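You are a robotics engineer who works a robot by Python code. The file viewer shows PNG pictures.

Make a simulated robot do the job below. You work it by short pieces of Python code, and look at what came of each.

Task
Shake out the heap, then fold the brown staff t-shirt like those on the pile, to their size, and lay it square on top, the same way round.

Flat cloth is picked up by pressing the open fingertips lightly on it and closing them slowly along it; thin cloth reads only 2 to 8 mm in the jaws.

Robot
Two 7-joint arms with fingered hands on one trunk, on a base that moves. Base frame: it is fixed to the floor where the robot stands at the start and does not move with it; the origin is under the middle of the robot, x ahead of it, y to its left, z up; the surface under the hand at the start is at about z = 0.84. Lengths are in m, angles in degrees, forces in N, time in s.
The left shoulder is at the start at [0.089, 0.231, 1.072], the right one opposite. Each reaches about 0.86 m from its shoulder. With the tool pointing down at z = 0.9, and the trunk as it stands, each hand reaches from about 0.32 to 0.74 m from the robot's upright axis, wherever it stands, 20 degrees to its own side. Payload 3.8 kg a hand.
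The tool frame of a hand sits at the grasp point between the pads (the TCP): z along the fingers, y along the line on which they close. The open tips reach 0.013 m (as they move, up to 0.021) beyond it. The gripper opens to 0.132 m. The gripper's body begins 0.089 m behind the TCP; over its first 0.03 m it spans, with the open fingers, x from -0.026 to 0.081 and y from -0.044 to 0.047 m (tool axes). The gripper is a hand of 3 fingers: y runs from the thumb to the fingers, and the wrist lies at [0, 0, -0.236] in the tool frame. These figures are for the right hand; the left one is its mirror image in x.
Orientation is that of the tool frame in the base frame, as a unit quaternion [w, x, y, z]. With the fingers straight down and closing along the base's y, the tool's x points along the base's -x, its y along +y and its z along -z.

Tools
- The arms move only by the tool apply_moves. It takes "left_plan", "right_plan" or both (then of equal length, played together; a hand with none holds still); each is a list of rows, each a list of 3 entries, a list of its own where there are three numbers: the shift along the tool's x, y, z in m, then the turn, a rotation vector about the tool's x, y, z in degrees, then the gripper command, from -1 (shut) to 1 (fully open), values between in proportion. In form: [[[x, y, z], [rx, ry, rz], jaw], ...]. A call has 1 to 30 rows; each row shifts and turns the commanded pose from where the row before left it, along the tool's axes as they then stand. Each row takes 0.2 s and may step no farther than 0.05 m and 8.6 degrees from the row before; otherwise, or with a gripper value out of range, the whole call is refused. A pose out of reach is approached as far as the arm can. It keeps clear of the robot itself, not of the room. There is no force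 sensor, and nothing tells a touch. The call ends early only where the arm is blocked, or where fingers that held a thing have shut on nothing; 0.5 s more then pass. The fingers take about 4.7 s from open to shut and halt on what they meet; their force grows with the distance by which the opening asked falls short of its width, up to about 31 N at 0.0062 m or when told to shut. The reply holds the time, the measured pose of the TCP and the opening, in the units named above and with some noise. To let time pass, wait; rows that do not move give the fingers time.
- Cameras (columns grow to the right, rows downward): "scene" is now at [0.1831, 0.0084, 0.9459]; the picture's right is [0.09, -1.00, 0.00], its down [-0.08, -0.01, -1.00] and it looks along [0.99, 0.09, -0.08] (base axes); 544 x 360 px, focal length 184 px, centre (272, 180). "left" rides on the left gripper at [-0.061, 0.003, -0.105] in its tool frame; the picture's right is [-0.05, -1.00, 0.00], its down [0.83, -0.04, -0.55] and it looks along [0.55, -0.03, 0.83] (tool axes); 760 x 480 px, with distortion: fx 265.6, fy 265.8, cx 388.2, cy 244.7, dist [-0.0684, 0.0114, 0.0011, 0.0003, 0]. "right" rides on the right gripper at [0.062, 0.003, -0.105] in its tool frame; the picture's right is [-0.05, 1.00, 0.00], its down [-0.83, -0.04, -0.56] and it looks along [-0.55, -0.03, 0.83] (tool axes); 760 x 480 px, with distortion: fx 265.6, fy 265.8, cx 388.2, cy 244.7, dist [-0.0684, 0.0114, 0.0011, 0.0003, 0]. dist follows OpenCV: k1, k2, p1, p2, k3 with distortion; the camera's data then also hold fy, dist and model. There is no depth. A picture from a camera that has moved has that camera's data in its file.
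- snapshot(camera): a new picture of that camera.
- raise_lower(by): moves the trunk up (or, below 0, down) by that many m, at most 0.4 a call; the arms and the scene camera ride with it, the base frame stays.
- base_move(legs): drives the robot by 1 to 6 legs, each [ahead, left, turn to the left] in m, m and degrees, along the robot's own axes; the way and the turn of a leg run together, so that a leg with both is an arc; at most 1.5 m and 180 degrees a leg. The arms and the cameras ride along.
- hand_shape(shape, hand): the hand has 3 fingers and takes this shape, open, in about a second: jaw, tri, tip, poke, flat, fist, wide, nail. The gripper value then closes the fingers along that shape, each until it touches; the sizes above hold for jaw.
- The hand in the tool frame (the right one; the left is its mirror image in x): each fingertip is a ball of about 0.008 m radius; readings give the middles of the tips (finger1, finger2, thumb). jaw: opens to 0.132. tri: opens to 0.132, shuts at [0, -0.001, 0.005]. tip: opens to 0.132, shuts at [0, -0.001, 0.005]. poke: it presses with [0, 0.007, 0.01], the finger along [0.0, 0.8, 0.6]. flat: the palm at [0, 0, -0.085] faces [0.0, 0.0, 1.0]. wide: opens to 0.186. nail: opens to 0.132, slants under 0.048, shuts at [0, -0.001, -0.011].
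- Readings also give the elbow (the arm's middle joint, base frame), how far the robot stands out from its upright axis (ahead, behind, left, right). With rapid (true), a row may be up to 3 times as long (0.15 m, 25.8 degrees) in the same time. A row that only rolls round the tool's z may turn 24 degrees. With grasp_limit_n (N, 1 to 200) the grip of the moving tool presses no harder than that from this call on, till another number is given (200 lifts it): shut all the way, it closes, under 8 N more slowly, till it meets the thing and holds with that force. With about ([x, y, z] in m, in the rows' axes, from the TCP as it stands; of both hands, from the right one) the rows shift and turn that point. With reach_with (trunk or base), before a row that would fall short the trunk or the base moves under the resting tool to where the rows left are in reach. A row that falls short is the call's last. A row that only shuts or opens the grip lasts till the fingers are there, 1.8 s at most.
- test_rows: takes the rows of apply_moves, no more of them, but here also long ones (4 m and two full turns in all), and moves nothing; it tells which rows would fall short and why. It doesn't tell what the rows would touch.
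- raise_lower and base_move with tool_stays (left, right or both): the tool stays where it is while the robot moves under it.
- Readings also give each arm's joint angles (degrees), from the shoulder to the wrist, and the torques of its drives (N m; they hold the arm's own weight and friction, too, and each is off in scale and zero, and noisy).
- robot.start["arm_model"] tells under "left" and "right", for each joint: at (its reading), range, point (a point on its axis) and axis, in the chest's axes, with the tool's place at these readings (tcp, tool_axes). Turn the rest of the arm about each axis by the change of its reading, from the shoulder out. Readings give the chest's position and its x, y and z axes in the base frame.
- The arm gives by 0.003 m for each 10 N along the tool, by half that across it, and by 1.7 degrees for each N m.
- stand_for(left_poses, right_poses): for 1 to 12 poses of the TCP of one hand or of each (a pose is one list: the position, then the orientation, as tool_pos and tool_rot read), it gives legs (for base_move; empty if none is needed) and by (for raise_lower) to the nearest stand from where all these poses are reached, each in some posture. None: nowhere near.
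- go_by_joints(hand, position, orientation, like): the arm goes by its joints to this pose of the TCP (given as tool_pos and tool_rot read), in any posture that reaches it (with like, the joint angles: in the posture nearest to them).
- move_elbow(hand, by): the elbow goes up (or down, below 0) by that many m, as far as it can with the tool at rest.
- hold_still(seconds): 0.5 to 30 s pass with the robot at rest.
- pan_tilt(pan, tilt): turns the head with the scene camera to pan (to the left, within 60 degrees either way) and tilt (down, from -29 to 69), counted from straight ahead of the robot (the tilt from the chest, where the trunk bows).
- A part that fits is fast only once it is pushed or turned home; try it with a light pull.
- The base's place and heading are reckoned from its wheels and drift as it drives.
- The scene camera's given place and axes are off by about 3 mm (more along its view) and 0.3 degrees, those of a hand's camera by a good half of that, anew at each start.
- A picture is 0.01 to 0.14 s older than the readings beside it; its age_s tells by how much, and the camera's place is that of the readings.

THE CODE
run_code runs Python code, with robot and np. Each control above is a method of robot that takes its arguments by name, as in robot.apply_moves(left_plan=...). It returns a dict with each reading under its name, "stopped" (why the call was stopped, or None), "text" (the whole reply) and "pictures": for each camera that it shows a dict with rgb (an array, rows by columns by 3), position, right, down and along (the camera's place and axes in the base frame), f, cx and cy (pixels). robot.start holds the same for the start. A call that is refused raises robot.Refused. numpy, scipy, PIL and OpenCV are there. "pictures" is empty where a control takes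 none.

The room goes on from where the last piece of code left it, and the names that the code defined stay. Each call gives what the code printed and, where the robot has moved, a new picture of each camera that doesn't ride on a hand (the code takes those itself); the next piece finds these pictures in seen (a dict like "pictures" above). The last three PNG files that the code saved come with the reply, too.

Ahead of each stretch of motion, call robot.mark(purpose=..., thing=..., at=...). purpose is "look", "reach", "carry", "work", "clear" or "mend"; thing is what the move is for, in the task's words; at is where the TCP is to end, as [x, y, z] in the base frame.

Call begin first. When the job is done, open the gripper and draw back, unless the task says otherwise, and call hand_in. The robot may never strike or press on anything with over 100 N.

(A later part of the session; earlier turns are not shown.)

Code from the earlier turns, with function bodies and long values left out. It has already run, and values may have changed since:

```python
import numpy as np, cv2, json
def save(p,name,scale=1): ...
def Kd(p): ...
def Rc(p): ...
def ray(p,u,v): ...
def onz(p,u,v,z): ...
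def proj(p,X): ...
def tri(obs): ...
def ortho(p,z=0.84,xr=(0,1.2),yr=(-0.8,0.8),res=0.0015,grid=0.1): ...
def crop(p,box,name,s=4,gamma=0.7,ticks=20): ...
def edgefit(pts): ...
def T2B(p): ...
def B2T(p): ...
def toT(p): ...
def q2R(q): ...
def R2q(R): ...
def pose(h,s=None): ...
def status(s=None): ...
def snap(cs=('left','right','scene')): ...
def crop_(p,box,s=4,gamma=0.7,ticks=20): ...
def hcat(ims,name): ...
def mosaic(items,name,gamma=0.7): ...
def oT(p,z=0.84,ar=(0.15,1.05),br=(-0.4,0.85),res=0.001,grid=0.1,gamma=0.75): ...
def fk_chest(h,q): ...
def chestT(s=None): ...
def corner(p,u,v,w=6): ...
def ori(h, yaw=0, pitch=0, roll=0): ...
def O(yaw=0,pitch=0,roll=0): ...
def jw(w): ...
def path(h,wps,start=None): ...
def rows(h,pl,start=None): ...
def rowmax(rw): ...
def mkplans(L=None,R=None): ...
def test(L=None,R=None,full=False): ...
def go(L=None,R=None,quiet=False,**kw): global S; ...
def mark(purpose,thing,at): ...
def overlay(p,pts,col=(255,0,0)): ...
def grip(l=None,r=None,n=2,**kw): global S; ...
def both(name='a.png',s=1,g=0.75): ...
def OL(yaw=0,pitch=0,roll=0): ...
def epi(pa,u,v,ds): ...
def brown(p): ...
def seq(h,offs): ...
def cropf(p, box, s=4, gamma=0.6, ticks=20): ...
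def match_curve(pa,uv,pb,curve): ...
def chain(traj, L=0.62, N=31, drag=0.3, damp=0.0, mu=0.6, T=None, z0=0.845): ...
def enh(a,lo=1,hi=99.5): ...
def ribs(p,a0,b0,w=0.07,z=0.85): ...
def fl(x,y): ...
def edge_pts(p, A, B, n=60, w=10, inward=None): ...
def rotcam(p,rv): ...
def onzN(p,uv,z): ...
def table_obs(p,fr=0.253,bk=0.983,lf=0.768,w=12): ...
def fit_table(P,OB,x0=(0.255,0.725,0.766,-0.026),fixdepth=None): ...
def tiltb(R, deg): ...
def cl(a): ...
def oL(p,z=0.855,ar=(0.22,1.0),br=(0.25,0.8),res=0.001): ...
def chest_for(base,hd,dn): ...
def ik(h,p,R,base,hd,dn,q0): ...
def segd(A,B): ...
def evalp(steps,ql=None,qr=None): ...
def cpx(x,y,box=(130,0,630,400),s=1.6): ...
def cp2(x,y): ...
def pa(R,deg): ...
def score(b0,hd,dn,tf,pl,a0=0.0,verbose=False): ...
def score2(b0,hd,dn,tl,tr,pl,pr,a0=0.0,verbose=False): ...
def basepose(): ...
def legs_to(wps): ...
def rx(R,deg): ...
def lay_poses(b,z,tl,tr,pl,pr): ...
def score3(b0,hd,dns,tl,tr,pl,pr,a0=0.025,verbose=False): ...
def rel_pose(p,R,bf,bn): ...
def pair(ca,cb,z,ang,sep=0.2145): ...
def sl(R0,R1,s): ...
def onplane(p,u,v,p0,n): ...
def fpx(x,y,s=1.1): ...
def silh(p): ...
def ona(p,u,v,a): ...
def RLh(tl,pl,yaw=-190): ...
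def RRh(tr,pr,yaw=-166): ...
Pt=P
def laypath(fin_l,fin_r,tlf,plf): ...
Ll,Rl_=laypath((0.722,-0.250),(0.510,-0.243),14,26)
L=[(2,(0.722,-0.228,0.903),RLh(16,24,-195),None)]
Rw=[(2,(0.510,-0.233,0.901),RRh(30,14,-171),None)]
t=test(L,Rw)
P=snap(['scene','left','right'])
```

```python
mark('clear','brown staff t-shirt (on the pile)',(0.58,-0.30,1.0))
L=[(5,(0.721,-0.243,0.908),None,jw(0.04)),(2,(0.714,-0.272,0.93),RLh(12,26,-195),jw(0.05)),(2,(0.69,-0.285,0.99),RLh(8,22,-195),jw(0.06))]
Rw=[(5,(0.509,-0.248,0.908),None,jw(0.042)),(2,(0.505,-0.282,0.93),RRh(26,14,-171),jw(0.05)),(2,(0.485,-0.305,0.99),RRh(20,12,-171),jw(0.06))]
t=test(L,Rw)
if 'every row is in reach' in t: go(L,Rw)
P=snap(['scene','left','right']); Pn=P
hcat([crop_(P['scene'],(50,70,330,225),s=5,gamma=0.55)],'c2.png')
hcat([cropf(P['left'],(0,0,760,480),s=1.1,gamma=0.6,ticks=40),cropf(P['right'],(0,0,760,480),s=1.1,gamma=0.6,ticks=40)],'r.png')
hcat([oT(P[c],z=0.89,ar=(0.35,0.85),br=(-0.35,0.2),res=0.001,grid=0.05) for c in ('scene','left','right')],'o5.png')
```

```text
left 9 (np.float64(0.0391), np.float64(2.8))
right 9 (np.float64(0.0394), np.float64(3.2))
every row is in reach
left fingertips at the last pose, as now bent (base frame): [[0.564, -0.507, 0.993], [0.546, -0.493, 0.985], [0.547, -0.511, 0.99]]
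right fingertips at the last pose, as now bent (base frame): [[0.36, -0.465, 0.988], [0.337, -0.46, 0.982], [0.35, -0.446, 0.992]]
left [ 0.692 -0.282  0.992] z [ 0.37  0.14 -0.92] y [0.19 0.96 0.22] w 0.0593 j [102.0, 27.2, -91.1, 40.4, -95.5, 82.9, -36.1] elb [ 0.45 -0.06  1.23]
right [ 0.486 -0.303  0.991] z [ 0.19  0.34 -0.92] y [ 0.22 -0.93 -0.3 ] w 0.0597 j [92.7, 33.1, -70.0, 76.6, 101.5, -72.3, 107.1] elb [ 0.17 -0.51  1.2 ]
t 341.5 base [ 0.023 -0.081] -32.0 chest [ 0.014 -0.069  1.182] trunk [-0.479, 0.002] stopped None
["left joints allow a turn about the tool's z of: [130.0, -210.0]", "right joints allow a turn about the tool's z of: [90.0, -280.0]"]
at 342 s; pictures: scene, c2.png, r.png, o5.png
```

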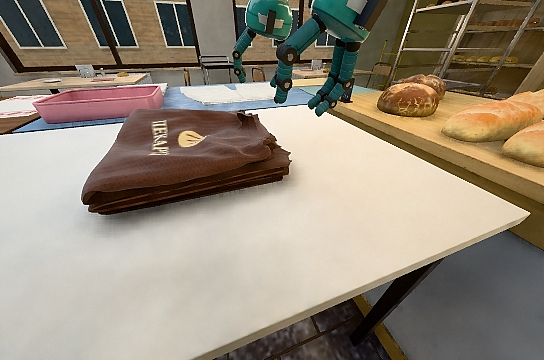

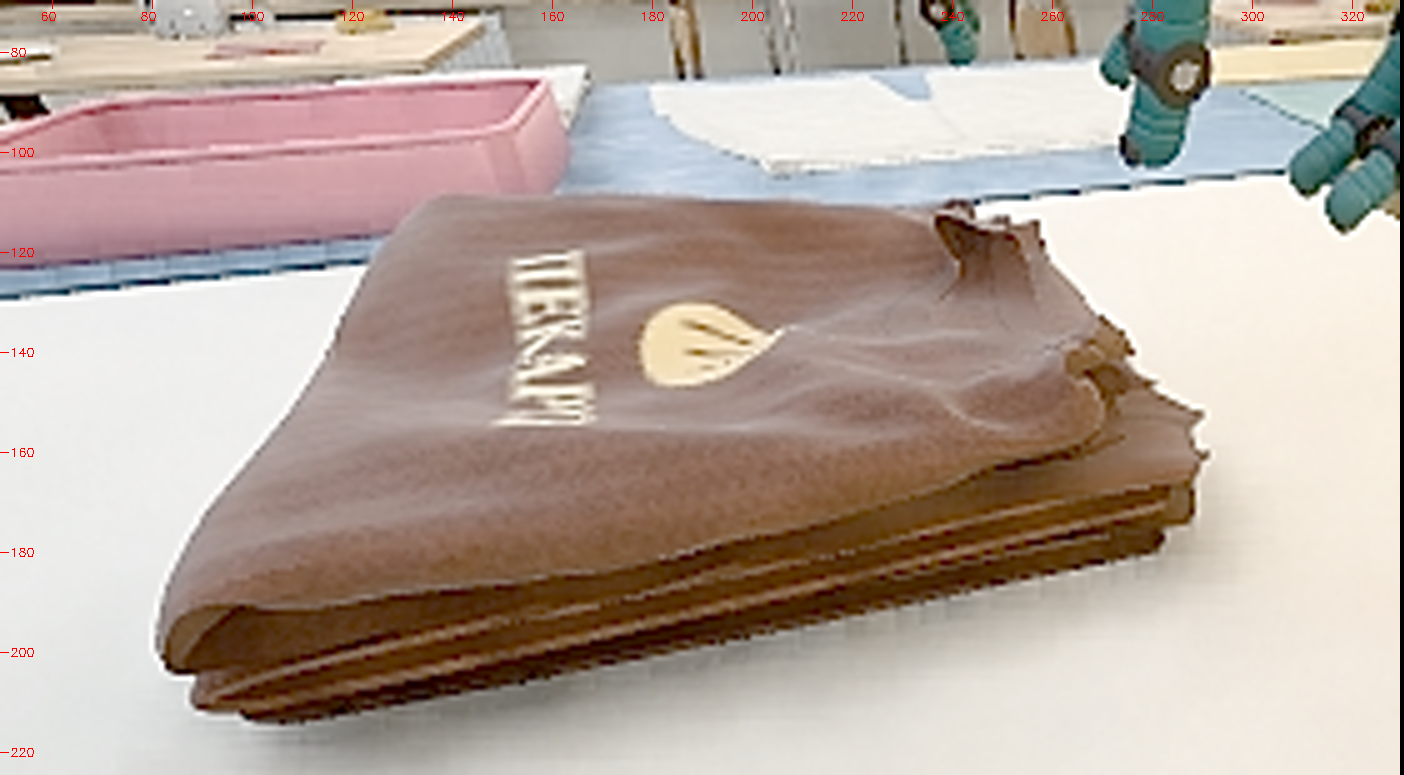

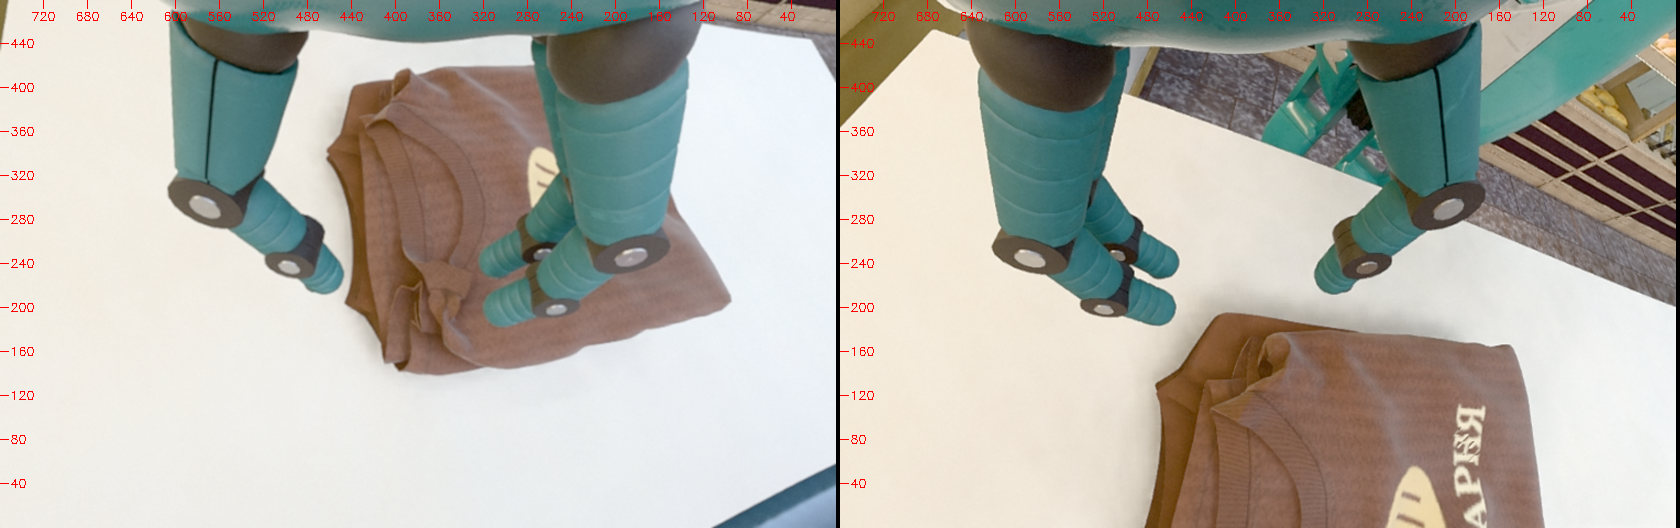

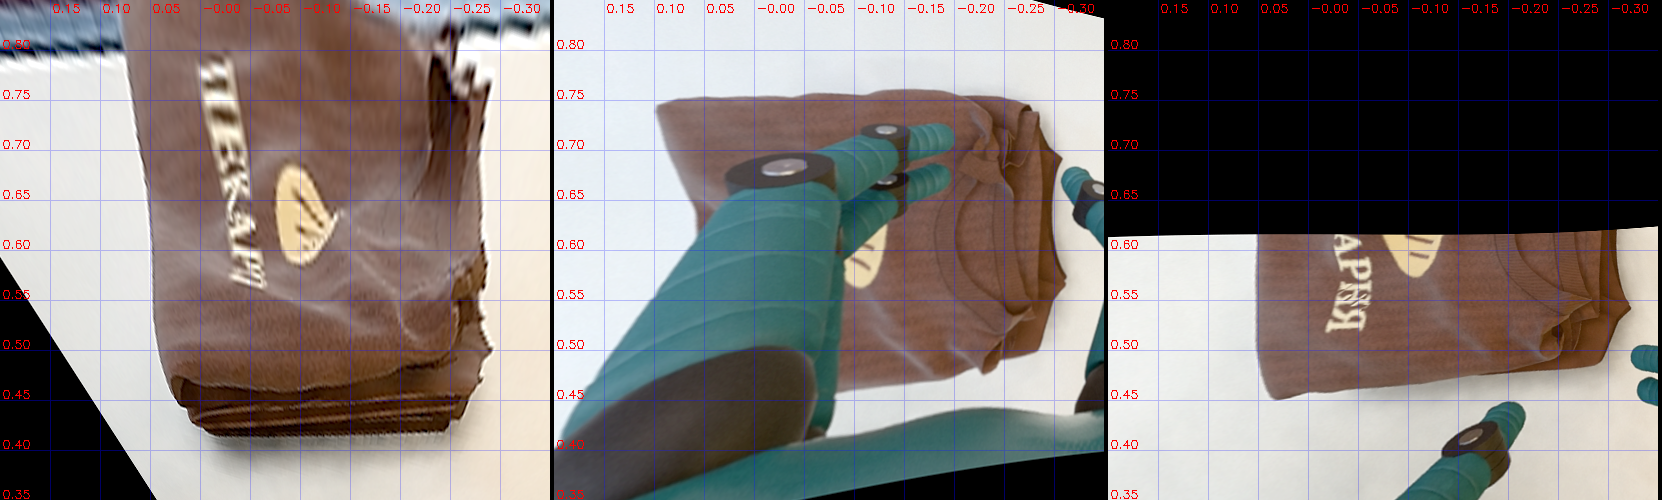

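```python
hcat([cropf(P['left'],(300,120,490,430),s=3.3,gamma=0.55,ticks=20),cropf(P['right'],(300,0,490,220),s=4.6,gamma=0.55,ticks=20)],'r2.png')
hcat([crop_(P['scene'],(200,95,310,190),s=10,gamma=0.55)],'c2.png')
```

```text
at 342 s; pictures: r2.png, c2.png
```

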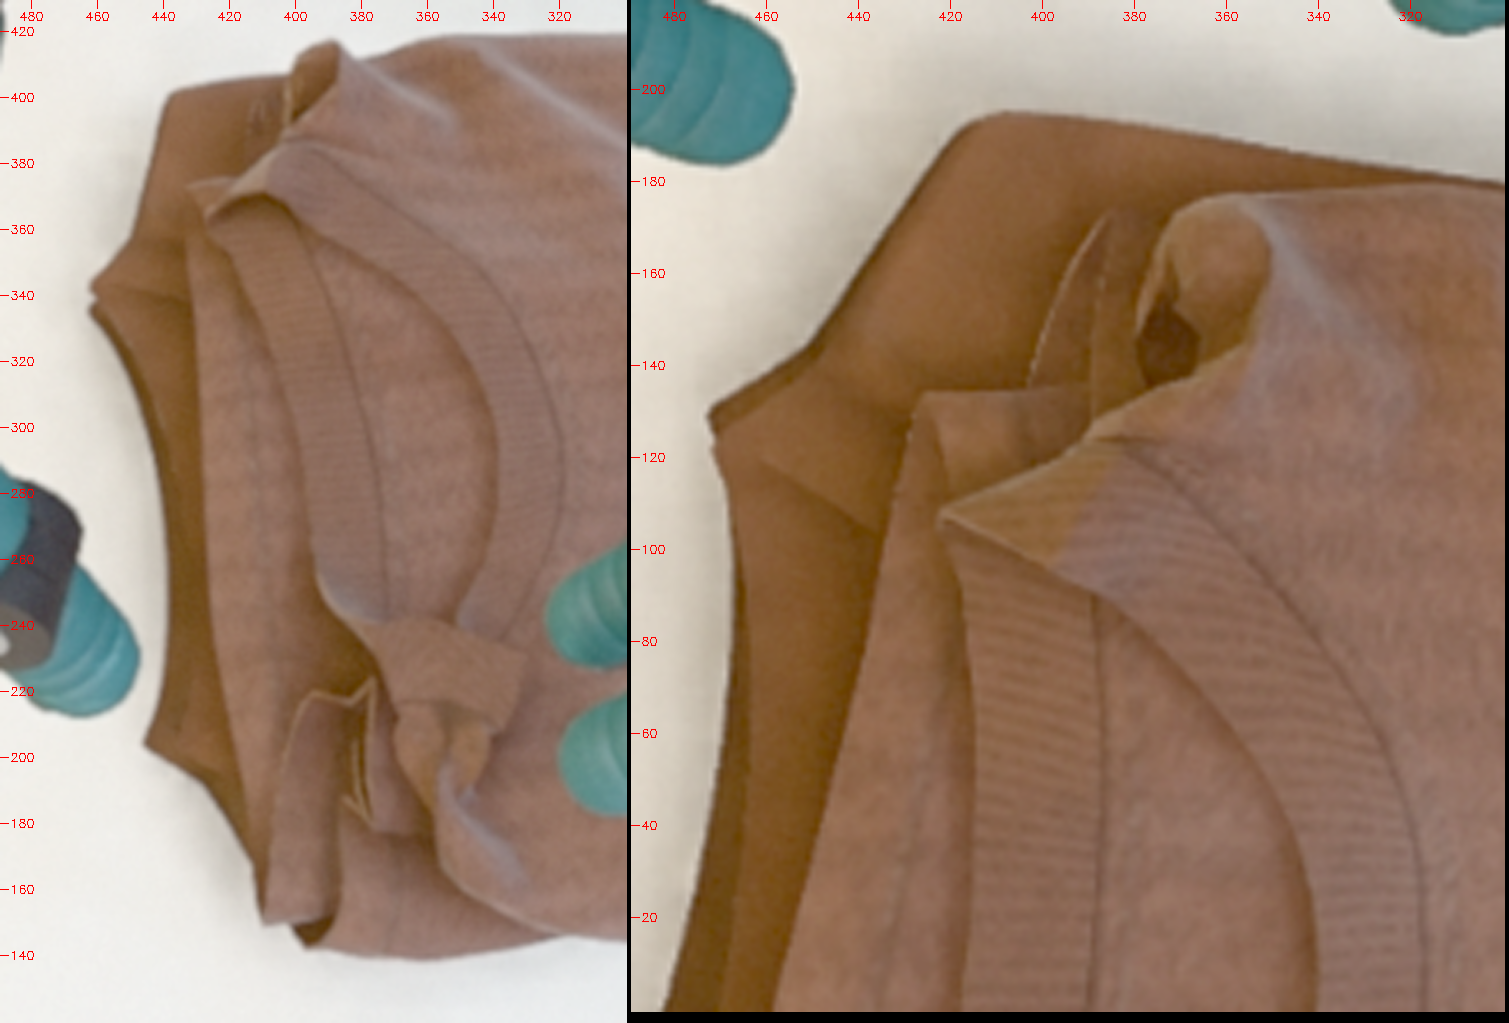

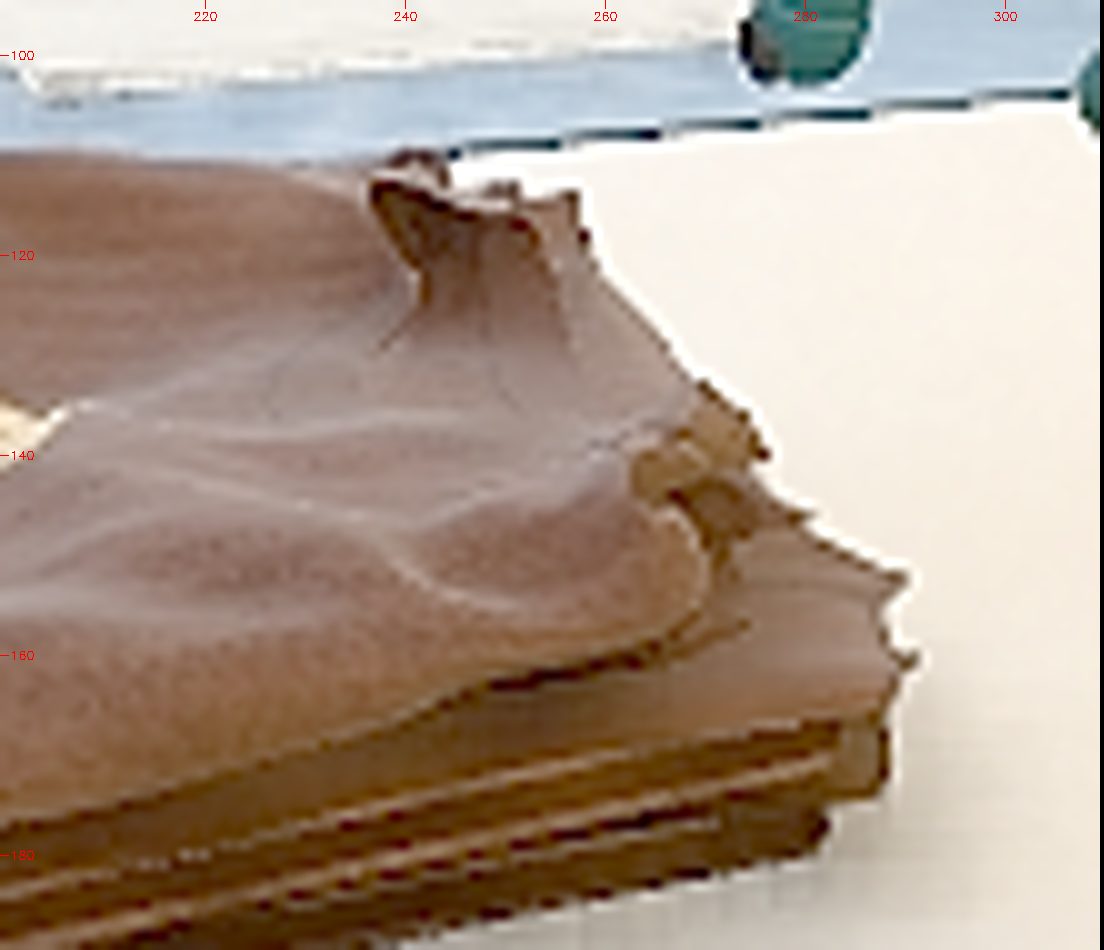

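```python
lc=lambda x,y:(490-x/3.3,430-y/3.3); rc=lambda x,y:(490-(x-631)/4.6,220-y/4.6); scp=lambda x,y:(200+x/10,95+y/10)
F={'near collar pt':dict(left=lc(207,212),right=rc(940,517)),
   'hem near':dict(left=lc(188,185),right=rc(922,397)),
   'pile collar near':dict(left=lc(92,290),right=rc(710,412),scene=scp(905,578)),
   'pile sh near':dict(left=lc(170,95),right=rc(975,118)),
   'near curl':dict(left=lc(335,42),right=rc(1245,197)),
   'near seam':dict(left=lc(290,145),right=rc(1110,440)),
   'far collar tip':dict(left=lc(524,657),scene=scp(372,188)),
   'far curl':dict(left=lc(450,765),scene=scp(420,153)),
   'hem far':dict(left=lc(266,920),scene=scp(575,195)),
   'far collar base':dict(left=lc(460,615),scene=scp(425,300)),
   'far back collar':dict(left=lc(320,580),scene=scp(545,240)),
   'far fold':dict(left=fpx(731,300),scene=(137,109)),
   'near fold':dict(right=fpx(1510-840,347),scene=(82,197)),
   'logo':dict(right=fpx(1413-840,467),left=fpx(538,148)),
  }
for n,d in F.items():
    q,e=tri([(P[c],*uv) for c,uv in d.items()]); print(f'{n:18s}',np.round(q,3),np.round(max(e),4))
```

```text
near collar pt     [ 0.55  -0.282  0.9  ] 0.0037
hem near           [ 0.533 -0.286  0.89 ] 0.0045
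pile collar near   [ 0.546 -0.315  0.861] 0.0066
pile sh near       [ 0.483 -0.285  0.872] 0.0031
near curl          [ 0.491 -0.239  0.902] 0.0049
near seam          [ 0.534 -0.259  0.908] 0.0045
far collar tip     [ 0.684 -0.219  0.919] 0.0004
far curl           [ 0.708 -0.239  0.919] 0.0028
hem far            [ 0.736 -0.284  0.897] 0.0003
far collar base    [ 0.668 -0.226  0.895] 0.0021
far back collar    [ 0.659 -0.261  0.909] 0.0025
far fold           [0.736 0.011 0.936] 0.0005
near fold          [0.454 0.023 0.895] 0.0003
logo               [ 0.571 -0.12   0.901] 0.0011
at 342 s; pictures: none, as the robot has not moved
```

```python
mark('work','brown staff t-shirt (smooth the collar corner)',(0.696,-0.335,0.925))
Rs=RLh(-20,8,-178)
tip=np.array([0,0.038,0.005])
def tcp(p,R=Rs): return tuple(np.array(p)-R@tip)
L=[(3,tcp((0.688,-0.195,0.965),RLh(-12,12,-184)),RLh(-12,12,-184),jw(0.06)),(2,tcp((0.688,-0.188,0.912)),Rs,None),(3,tcp((0.692,-0.25,0.908)),None,None),(2,tcp((0.696,-0.297,0.908)),None,None),(2,tcp((0.69,-0.315,0.96)),RLh(-16,12,-180),None)]
Rw=[(6,(0.40,-0.33,1.06),RRh(10,8,-150),None),(6,(0.33,-0.34,1.08),RRh(5,5,-125),None)]
t=test(L,Rw)
```

```text
left 12 (np.float64(0.0365), np.float64(8.3))
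right 12 (np.float64(0.0224), np.float64(4.2))
every row is in reach
left fingertips at the last pose, as now bent (base frame): [[0.549, -0.541, 0.964], [0.527, -0.532, 0.959], [0.508, -0.604, 0.983]]
right fingertips at the last pose, as now bent (base frame): [[0.222, -0.459, 1.076], [0.202, -0.472, 1.072], [0.168, -0.402, 1.074]]
at 342 s; pictures: scene
```

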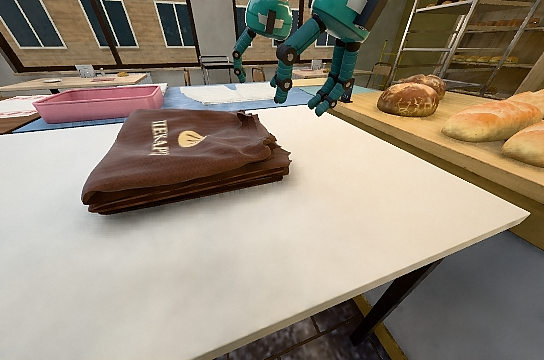

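```python
t=test(L,None)
if 'every row is in reach' in t: go(L,None)
P=snap(['scene','left','right']); Ps=P
hcat([crop_(P['scene'],(50,70,330,225),s=5,gamma=0.55)],'c2.png')
hcat([cropf(P['left'],(0,0,760,480),s=1.1,gamma=0.6,ticks=40),cropf(P['right'],(0,0,760,480),s=1.1,gamma=0.6,ticks=40)],'r.png')
hcat([oT(P[c],z=0.895,ar=(0.35,0.85),br=(-0.35,0.2),res=0.001,grid=0.05) for c in ('left','right')],'o5.png')
```

```text
left 12 (np.float64(0.0365), np.float64(8.3))
every row is in reach
left fingertips at the last pose, as now bent (base frame): [[0.549, -0.541, 0.964], [0.527, -0.532, 0.959], [0.508, -0.604, 0.983]]
left [ 0.688 -0.349  0.977] z [ 0.2  -0.27 -0.94] y [ 0.05  0.96 -0.27] w 0.0593 j [96.4, 28.7, -79.6, 35.5, -84.8, 68.2, -32.9] elb [ 0.46 -0.05  1.21]
right [ 0.486 -0.302  0.99 ] z [ 0.19  0.34 -0.92] y [ 0.22 -0.93 -0.3 ] w 0.0597 j [92.6, 33.1, -70.0, 76.6, 101.4, -72.2, 107.2] elb [ 0.17 -0.51  1.2 ]
t 344.4 base [ 0.023 -0.081] -32.0 chest [ 0.014 -0.069  1.182] trunk [-0.479, 0.002] stopped None
["left joints allow a turn about the tool's z of: [140.0, -200.0]"]
at 344 s; pictures: scene, c2.png, r.png, o5.png
```

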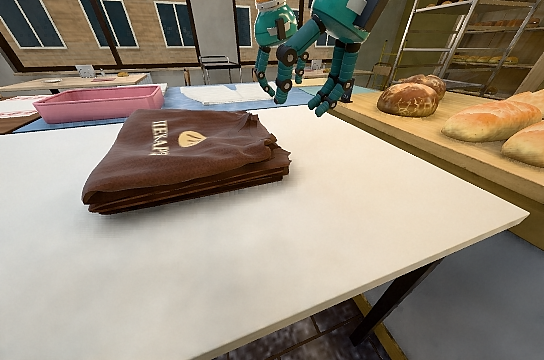

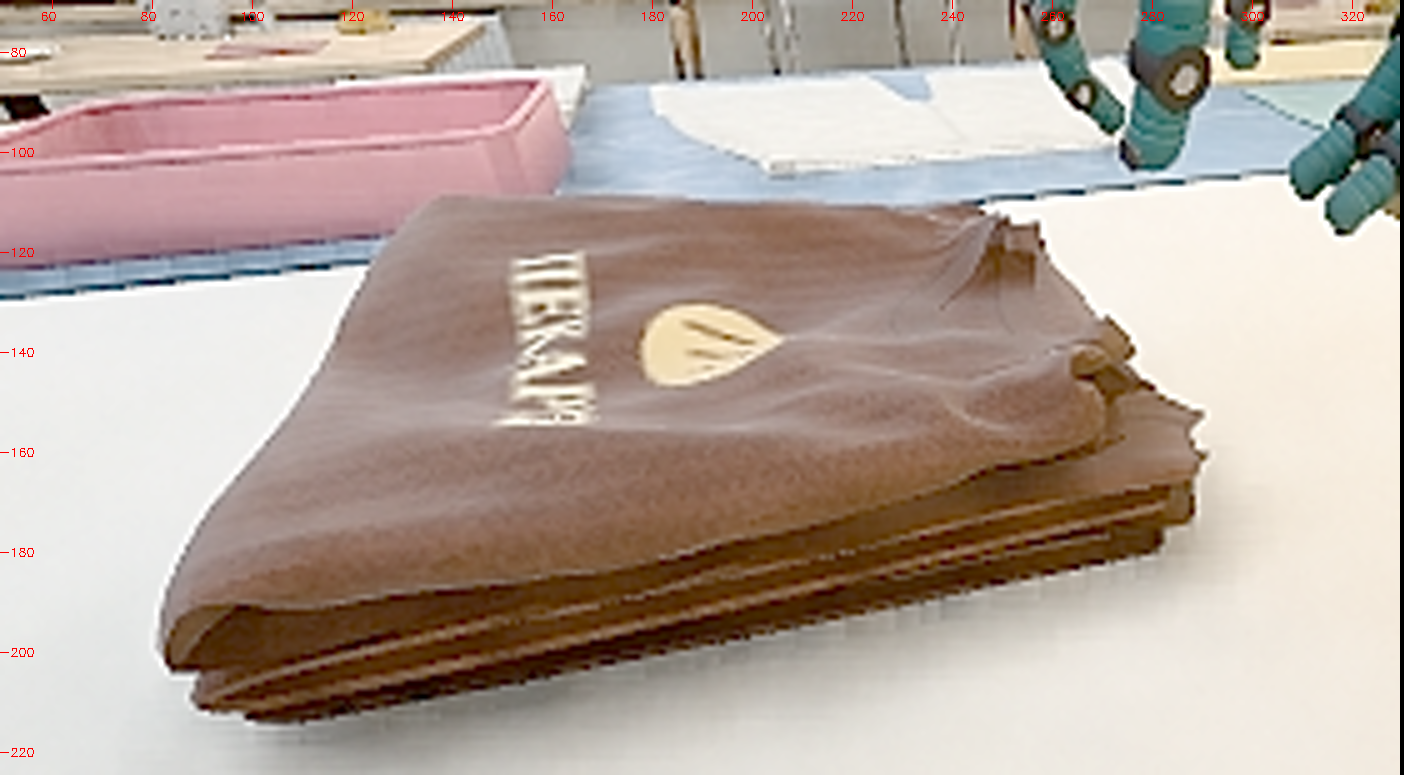

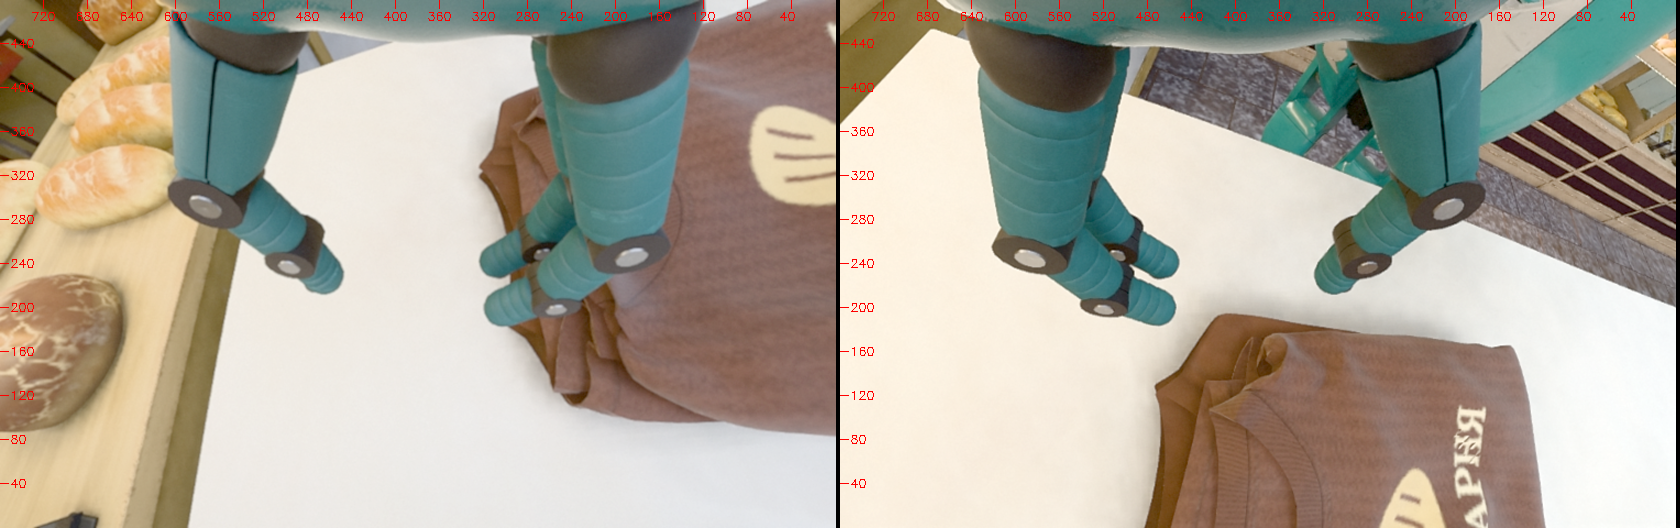

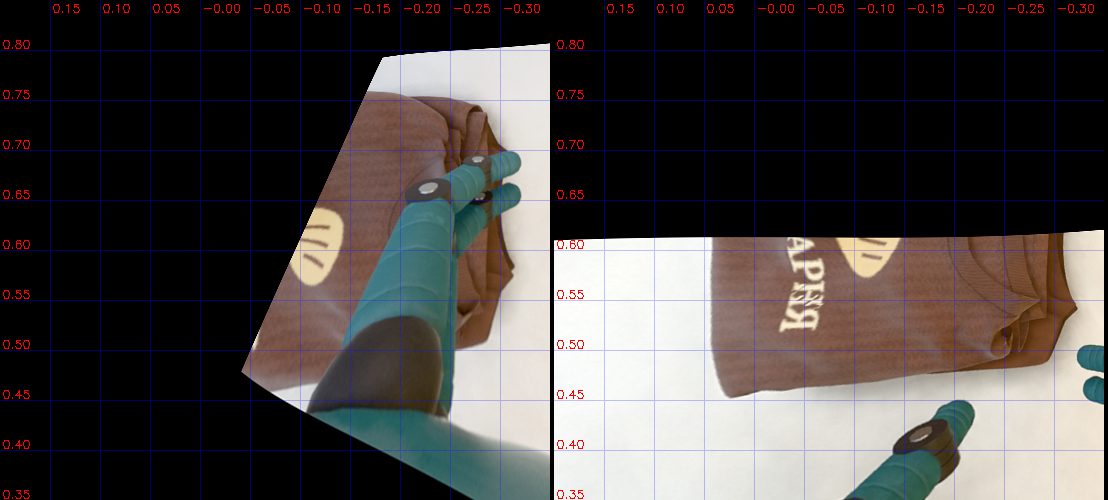

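```python
mark('work','brown staff t-shirt (pat the fold flat)',(0.715,0.0,0.91))
L=[(5,(0.705,-0.17,1.07),RLh(-5,10,-183),jw(0.06))]
t=test(L+[(4,(0.722,-0.02,0.99),RLh(0,6,-183),jw(0.04)),(2,(0.722,-0.01,0.91),None,None)],None)
if 'every row is in reach' in t:
    go(L,None)
    P=snap(['scene','left','right']); Pu=P
    hcat([cropf(P['left'],(100,40,660,440),s=2.4,gamma=0.6,ticks=40)],'r.png')
    hcat([oT(P['left'],z=0.895,ar=(0.35,0.85),br=(-0.35,0.2),res=0.0007,grid=0.05)],'o5.png')
```

```text
left 11 (np.float64(0.0507), np.float64(2.3))
every row is in reach
left fingertips at the last pose, as now bent (base frame): [[0.701, -0.234, 0.907], [0.679, -0.224, 0.904], [0.659, -0.299, 0.906]]
left [ 0.705 -0.17   1.07 ] z [ 0.17 -0.09 -0.98] y [ 0.07  0.99 -0.08] w 0.0593 j [101.2, 56.4, -80.6, 62.6, -83.5, 84.9, -33.7] elb [0.49 0.09 1.27]
right [ 0.486 -0.302  0.991] z [ 0.19  0.34 -0.92] y [ 0.22 -0.93 -0.3 ] w 0.0597 j [92.6, 33.1, -70.0, 76.6, 101.4, -72.2, 107.2] elb [ 0.17 -0.51  1.2 ]
t 345.9 base [ 0.023 -0.081] -32.0 chest [ 0.014 -0.069  1.182] trunk [-0.479, 0.002] stopped None
["left joints allow a turn about the tool's z of: [130.0, -210.0]"]
at 346 s; pictures: scene, r.png, o5.png
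```

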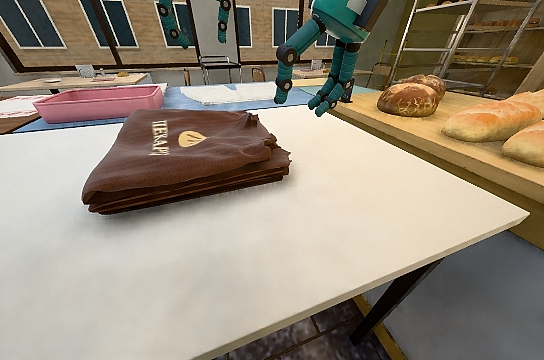

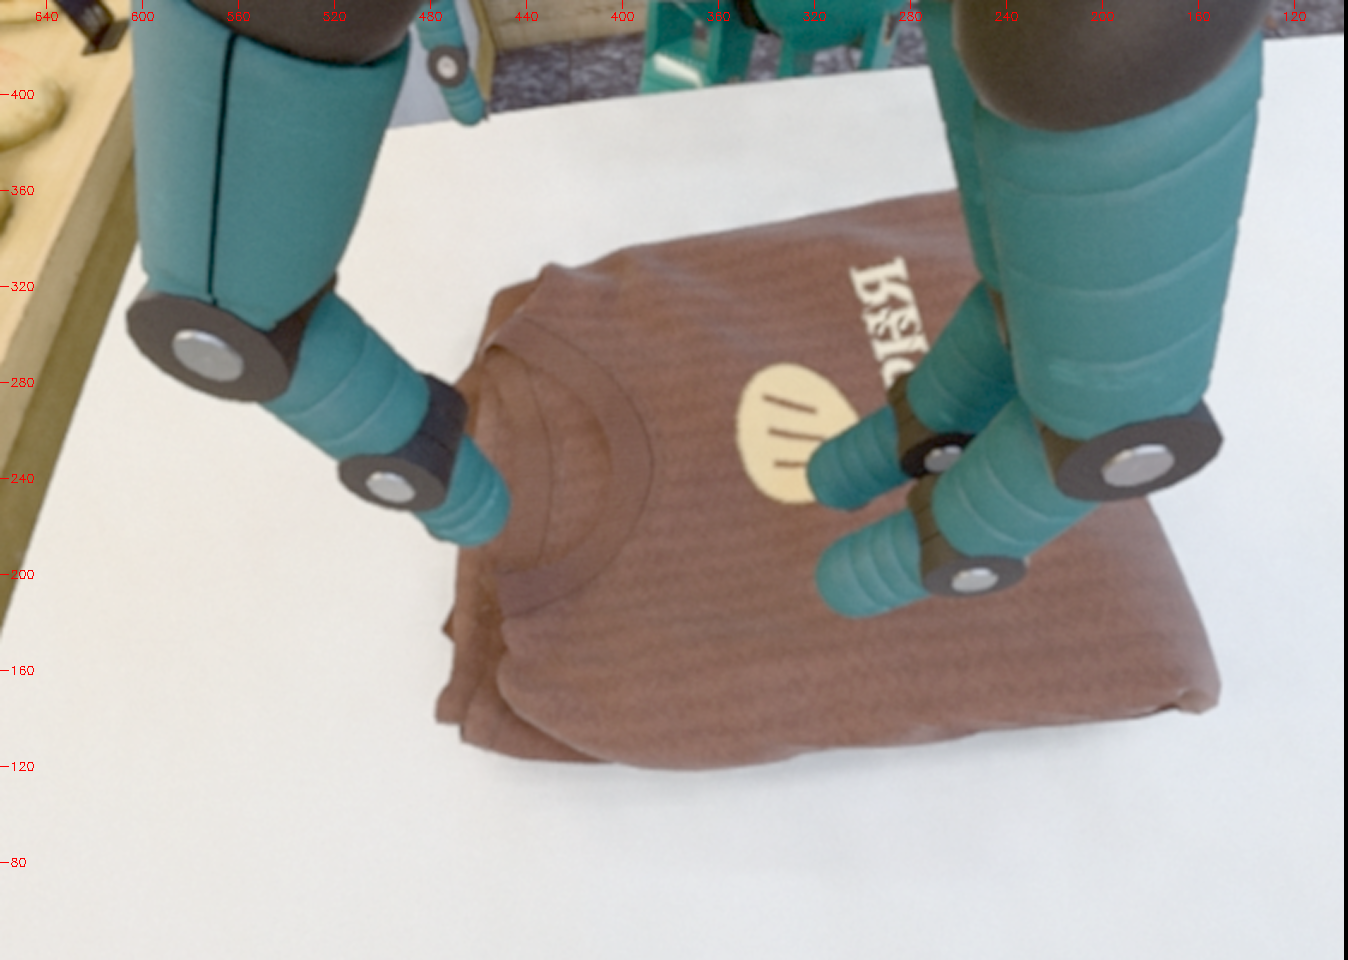

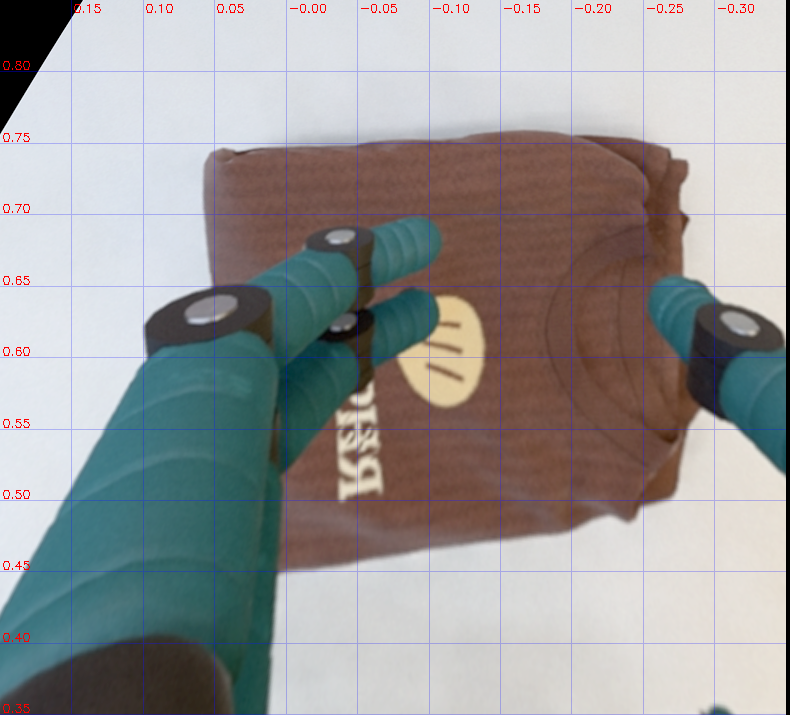

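```python
L=[(5,(0.716,-0.005,0.975),RLh(0,6,-183),jw(0.022)),(4,(0.716,0.003,0.904),None,None),(2,None,None,None)]
t=test(L,None)
if 'every row is in reach' in t:
    go(L,None)
    P=snap(['scene','left','right']); Pp=P
    mark('clear','brown staff t-shirt (on the pile)',(0.70,0.0,1.02))
    go([(3,(0.705,0.0,1.02),RLh(0,8,-183),jw(0.04))],None)
    P=snap(['scene','left','right'])
    hcat([crop_(Pp['scene'],(50,70,330,225),s=3,gamma=0.55),crop_(P['scene'],(50,70,330,225),s=3,gamma=0.55)],'c2.png')
    hcat([cropf(P['left'],(160,40,760,440),s=2.2,gamma=0.6,ticks=40)],'r.png')
```

```text
left 11 (np.float64(0.0526), np.float64(1.3))
every row is in reach
left fingertips at the last pose, as now bent (base frame): [[0.698, -0.218, 0.9], [0.676, -0.209, 0.898], [0.657, -0.284, 0.9]]
Traceback (most recent call last):
  File "code154", line 4, in <module>
    go(L,None)
    ~~^^^^^^^^
  File "code10", line 56, in go
    assert m[0]<=0.05*k, (h,m)
           ^^^^^^^^^^^^
AssertionError: ('left', (np.float64(0.0526), np.float64(1.3)))
at 346 s; pictures: scene
```

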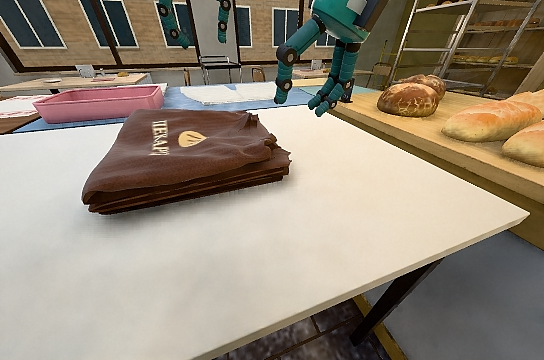

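```python
L=[(6,(0.716,-0.005,0.975),RLh(0,6,-183),jw(0.022)),(4,(0.716,0.003,0.904),None,None),(2,None,None,None)]
t=test(L,None)
if 'every row is in reach' in t:
    go(L,None)
    P=snap(['scene','left','right']); Pp=P
    mark('clear','brown staff t-shirt (on the pile)',(0.70,0.0,1.02))
    go([(4,(0.705,0.0,1.02),RLh(0,8,-183),jw(0.04))],None)
    P=snap(['scene','left','right'])
    hcat([crop_(Pp['scene'],(50,70,330,225),s=3,gamma=0.55),crop_(P['scene'],(50,70,330,225),s=3,gamma=0.55)],'c2.png')
    hcat([cropf(P['left'],(160,40,760,440),s=2.2,gamma=0.6,ticks=40)],'r.png')
```

```text
left 12 (np.float64(0.0441), np.float64(1.1))
every row is in reach
left fingertips at the last pose, as now bent (base frame): [[0.698, -0.219, 0.9], [0.676, -0.209, 0.898], [0.657, -0.285, 0.9]]
left [0.715 0.002 0.905] z [ 0.1  -0.   -0.99] y [0.05 1.   0.  ] w 0.0218 j [82.7, 73.1, -85.8, 75.4, -84.5, 70.6, -40.8] elb [0.49 0.21 1.22]
right [ 0.486 -0.303  0.991] z [ 0.19  0.34 -0.92] y [ 0.22 -0.93 -0.3 ] w 0.0597 j [93.0, 33.3, -69.9, 77.0, 101.4, -72.3, 107.5] elb [ 0.17 -0.51  1.2 ]
t 348.6 base [ 0.023 -0.081] -32.0 chest [ 0.015 -0.07   1.181] trunk [-0.479, 0.002] stopped None
["left joints allow a turn about the tool's z of: [130.0, -210.0]"]
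left [0.706 0.    1.019] z [ 0.14  0.   -0.99] y [0.05 1.   0.01] w 0.0402 j [93.7, 78.7, -84.2, 80.5, -82.5, 81.7, -39.0] elb [0.47 0.22 1.27]
right [ 0.486 -0.303  0.991] z [ 0.19  0.34 -0.92] y [ 0.22 -0.93 -0.3 ] w 0.0597 j [92.8, 33.2, -70.0, 76.8, 101.4, -72.2, 107.4] elb [ 0.17 -0.51  1.2 ]
t 351.2 base [ 0.023 -0.081] -32.0 chest [ 0.015 -0.07   1.182] trunk [-0.479, 0.002] stopped None
["left joints allow a turn about the tool's z of: [130.0, -210.0]"]
at 351 s; pictures: scene, c2.png, r.png
```

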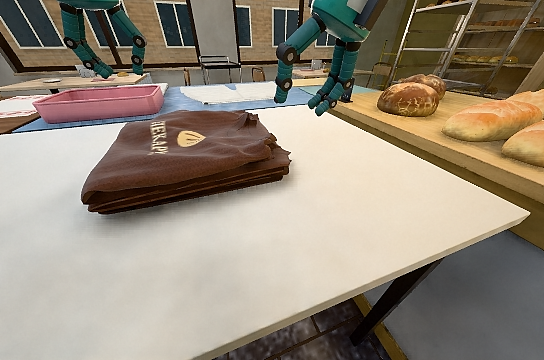

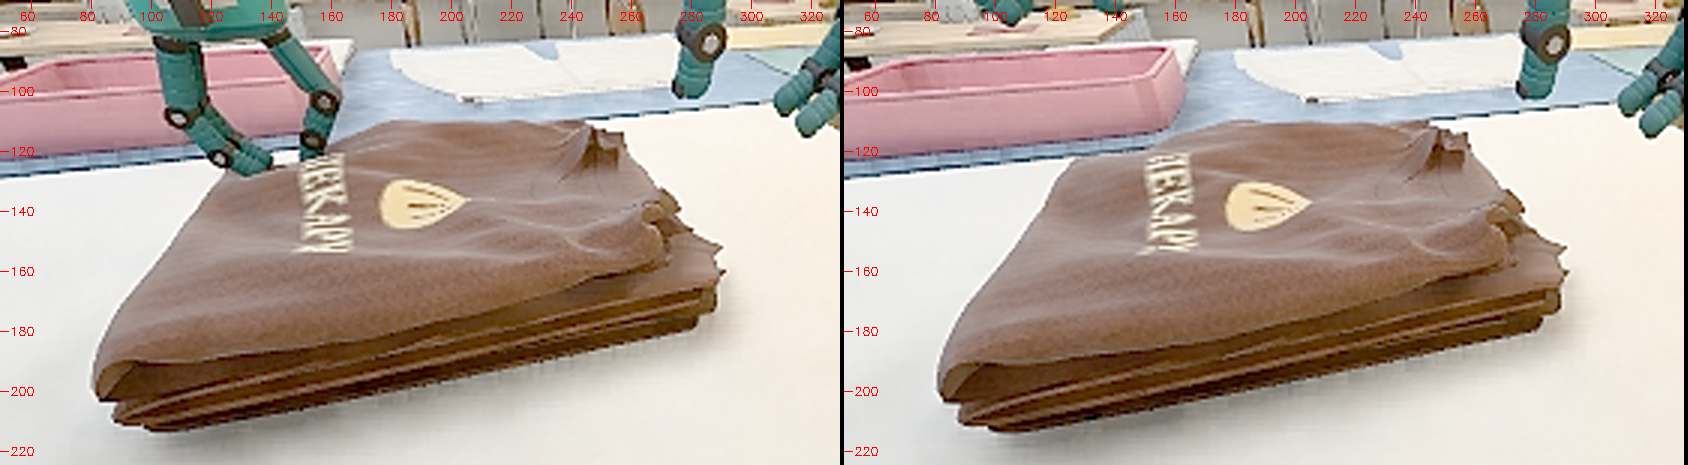

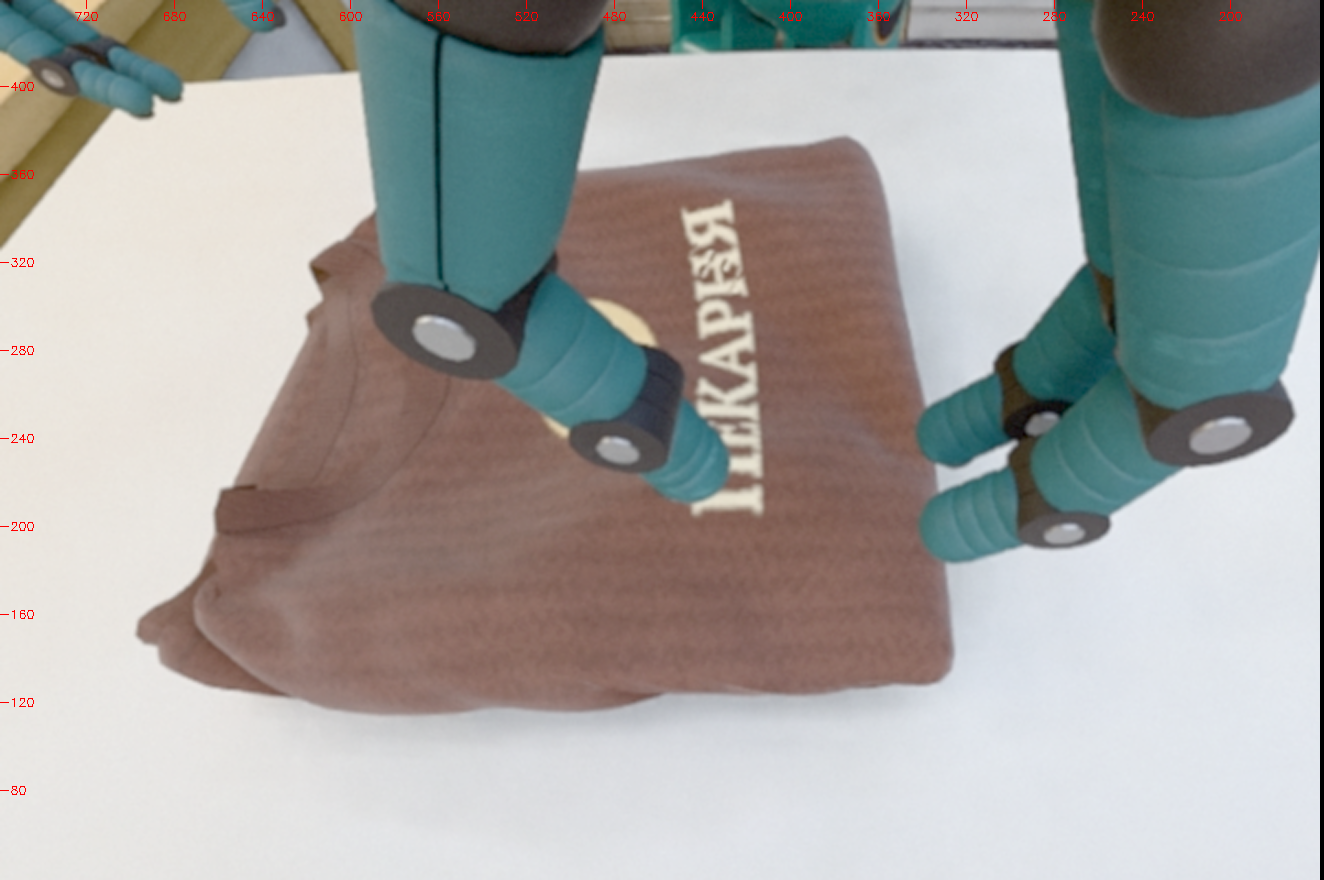

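```python
sc=P['scene']
for uv in [(126,122),(160,115),(175,111),(195,110),(220,111),(243,110.5)]:
    print(uv,[np.round(ona(sc,*uv,a),3) for a in (0.72,0.745)])
lp=lambda x,y:(760-x/2.2,440-y/2.2)
for n,d in {'near fold':dict(left=lp(850,138),scene=(84,192),right=fpx(1510-840,347)),'ya':dict(left=lp(731,201),right=fpx(1484-840,407)),'far fold':dict(left=lp(948,672),scene=(123,124))}.items():
    q,e=tri([(P[c],*uv) for c,uv in d.items()]); print(n,np.round(q,3),np.round(max(e),4))
hcat([oT(Pu['left'],z=0.9,ar=(0.40,0.80),br=(-0.35,0.1),res=0.0008,grid=0.05),oT(P['left'],z=0.9,ar=(0.40,0.80),br=(-0.35,0.1),res=0.0008,grid=0.05),oT(Pt['left'],z=0.872,ar=(0.40,0.80),br=(-0.35,0.1),res=0.0008,grid=0.05)],'o6.png')
```

```text
(126, 122) [array([0.72 , 0.039, 0.911]), array([0.745, 0.049, 0.904])]
(160, 115) [array([ 0.72 , -0.037,  0.921]), array([ 0.745, -0.031,  0.914])]
(175, 111) [array([ 0.72 , -0.073,  0.927]), array([ 0.745, -0.069,  0.921])]
(195, 110) [array([ 0.72 , -0.119,  0.926]), array([ 0.745, -0.117,  0.92 ])]
(220, 111) [array([ 0.72 , -0.18 ,  0.919]), array([ 0.745, -0.181,  0.912])]
(243, 110.5) [array([ 0.72 , -0.241,  0.915]), array([ 0.745, -0.244,  0.908])]
near fold [0.454 0.018 0.901] 0.0034
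ya [ 0.517 -0.046  0.911] 0.0035
far fold [0.739 0.052 0.901] 0.0024
at 351 s; pictures: o6.png
```

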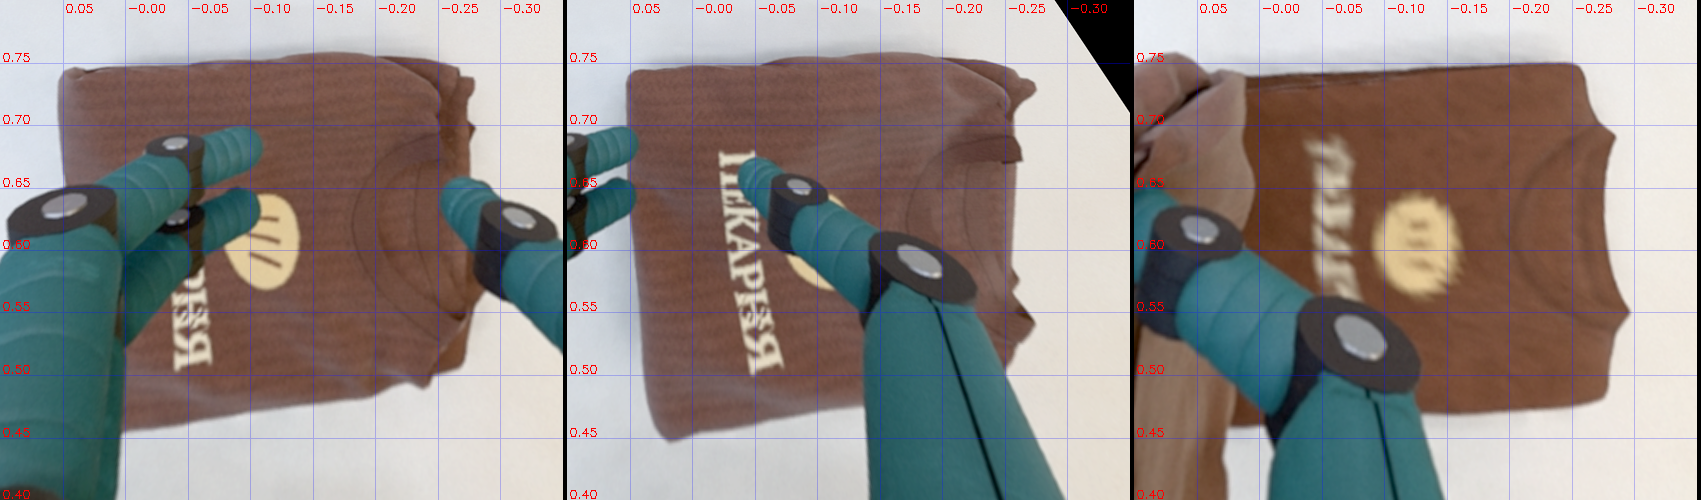

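```python
mark('work','brown staff t-shirt (pat it flat)',(0.72,-0.115,0.905))
L=[(5,(0.716,-0.09,0.99),RLh(0,9,-183),jw(0.055)),(3,(0.72,-0.113,0.95),RLh(0,9,-183),jw(0.06)),(3,(0.72,-0.113,0.905),None,None),(1,None,None,None)]
Rw=[(5,(0.487,-0.10,0.985),RRh(10,8,-174),jw(0.05)),(3,(0.487,-0.025,0.95),RRh(4,4,-177),jw(0.04)),(3,(0.487,-0.02,0.902),None,None),(1,None,None,None)]
t=test(L,Rw)
evalp([('pat',basepose()[:2],basepose()[2],0,(0.72,-0.113,0.905),RLh(0,9,-183),(0.487,-0.02,0.902),RRh(4,4,-177))])
```

```text
left 12 (np.float64(0.0237), np.float64(0.3))
right 12 (np.float64(0.0484), np.float64(2.7))
every row is in reach
left fingertips at the last pose, as now bent (base frame): [[0.658, -0.338, 0.902], [0.636, -0.328, 0.898], [0.624, -0.385, 0.901]]
right fingertips at the last pose, as now bent (base frame): [[0.449, -0.229, 0.895], [0.427, -0.222, 0.892], [0.461, -0.152, 0.9]]
pat      L [ 87  56 -87  62 -87  72 -36] e0/0 | R [111 -20 -90  34 107 -72 129] e1/0 | gap 0.12 elbz 1.20 1.19
at 351 s; pictures: scene
```

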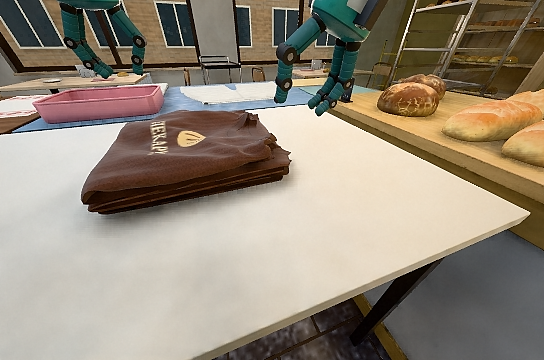

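```python
Rw=[(5,(0.487,-0.10,0.985),RRh(20,8,-174),jw(0.03)),(3,(0.485,-0.012,0.95),RRh(20,5,-177),jw(0.015)),(3,(0.485,-0.004,0.901),None,None),(1,None,None,None)]
t=test(L,Rw)
evalp([('pat',basepose()[:2],basepose()[2],0,(0.72,-0.113,0.905),RLh(0,9,-183),(0.485,-0.004,0.901),RRh(20,5,-177))])
```

```text
left 12 (np.float64(0.0237), np.float64(0.3))
right 12 (np.float64(0.0461), np.float64(1.6))
every row is in reach
left fingertips at the last pose, as now bent (base frame): [[0.658, -0.338, 0.902], [0.636, -0.328, 0.898], [0.624, -0.385, 0.901]]
right fingertips at the last pose, as now bent (base frame): [[0.455, -0.21, 0.884], [0.433, -0.203, 0.881], [0.463, -0.137, 0.91]]
pat      L [ 87  56 -87  62 -87  72 -36] e0/0 | R [100 -11 -79  48 101 -65 129] e0/0 | gap 0.15 elbz 1.20 1.16
at 351 s; pictures: scene
```

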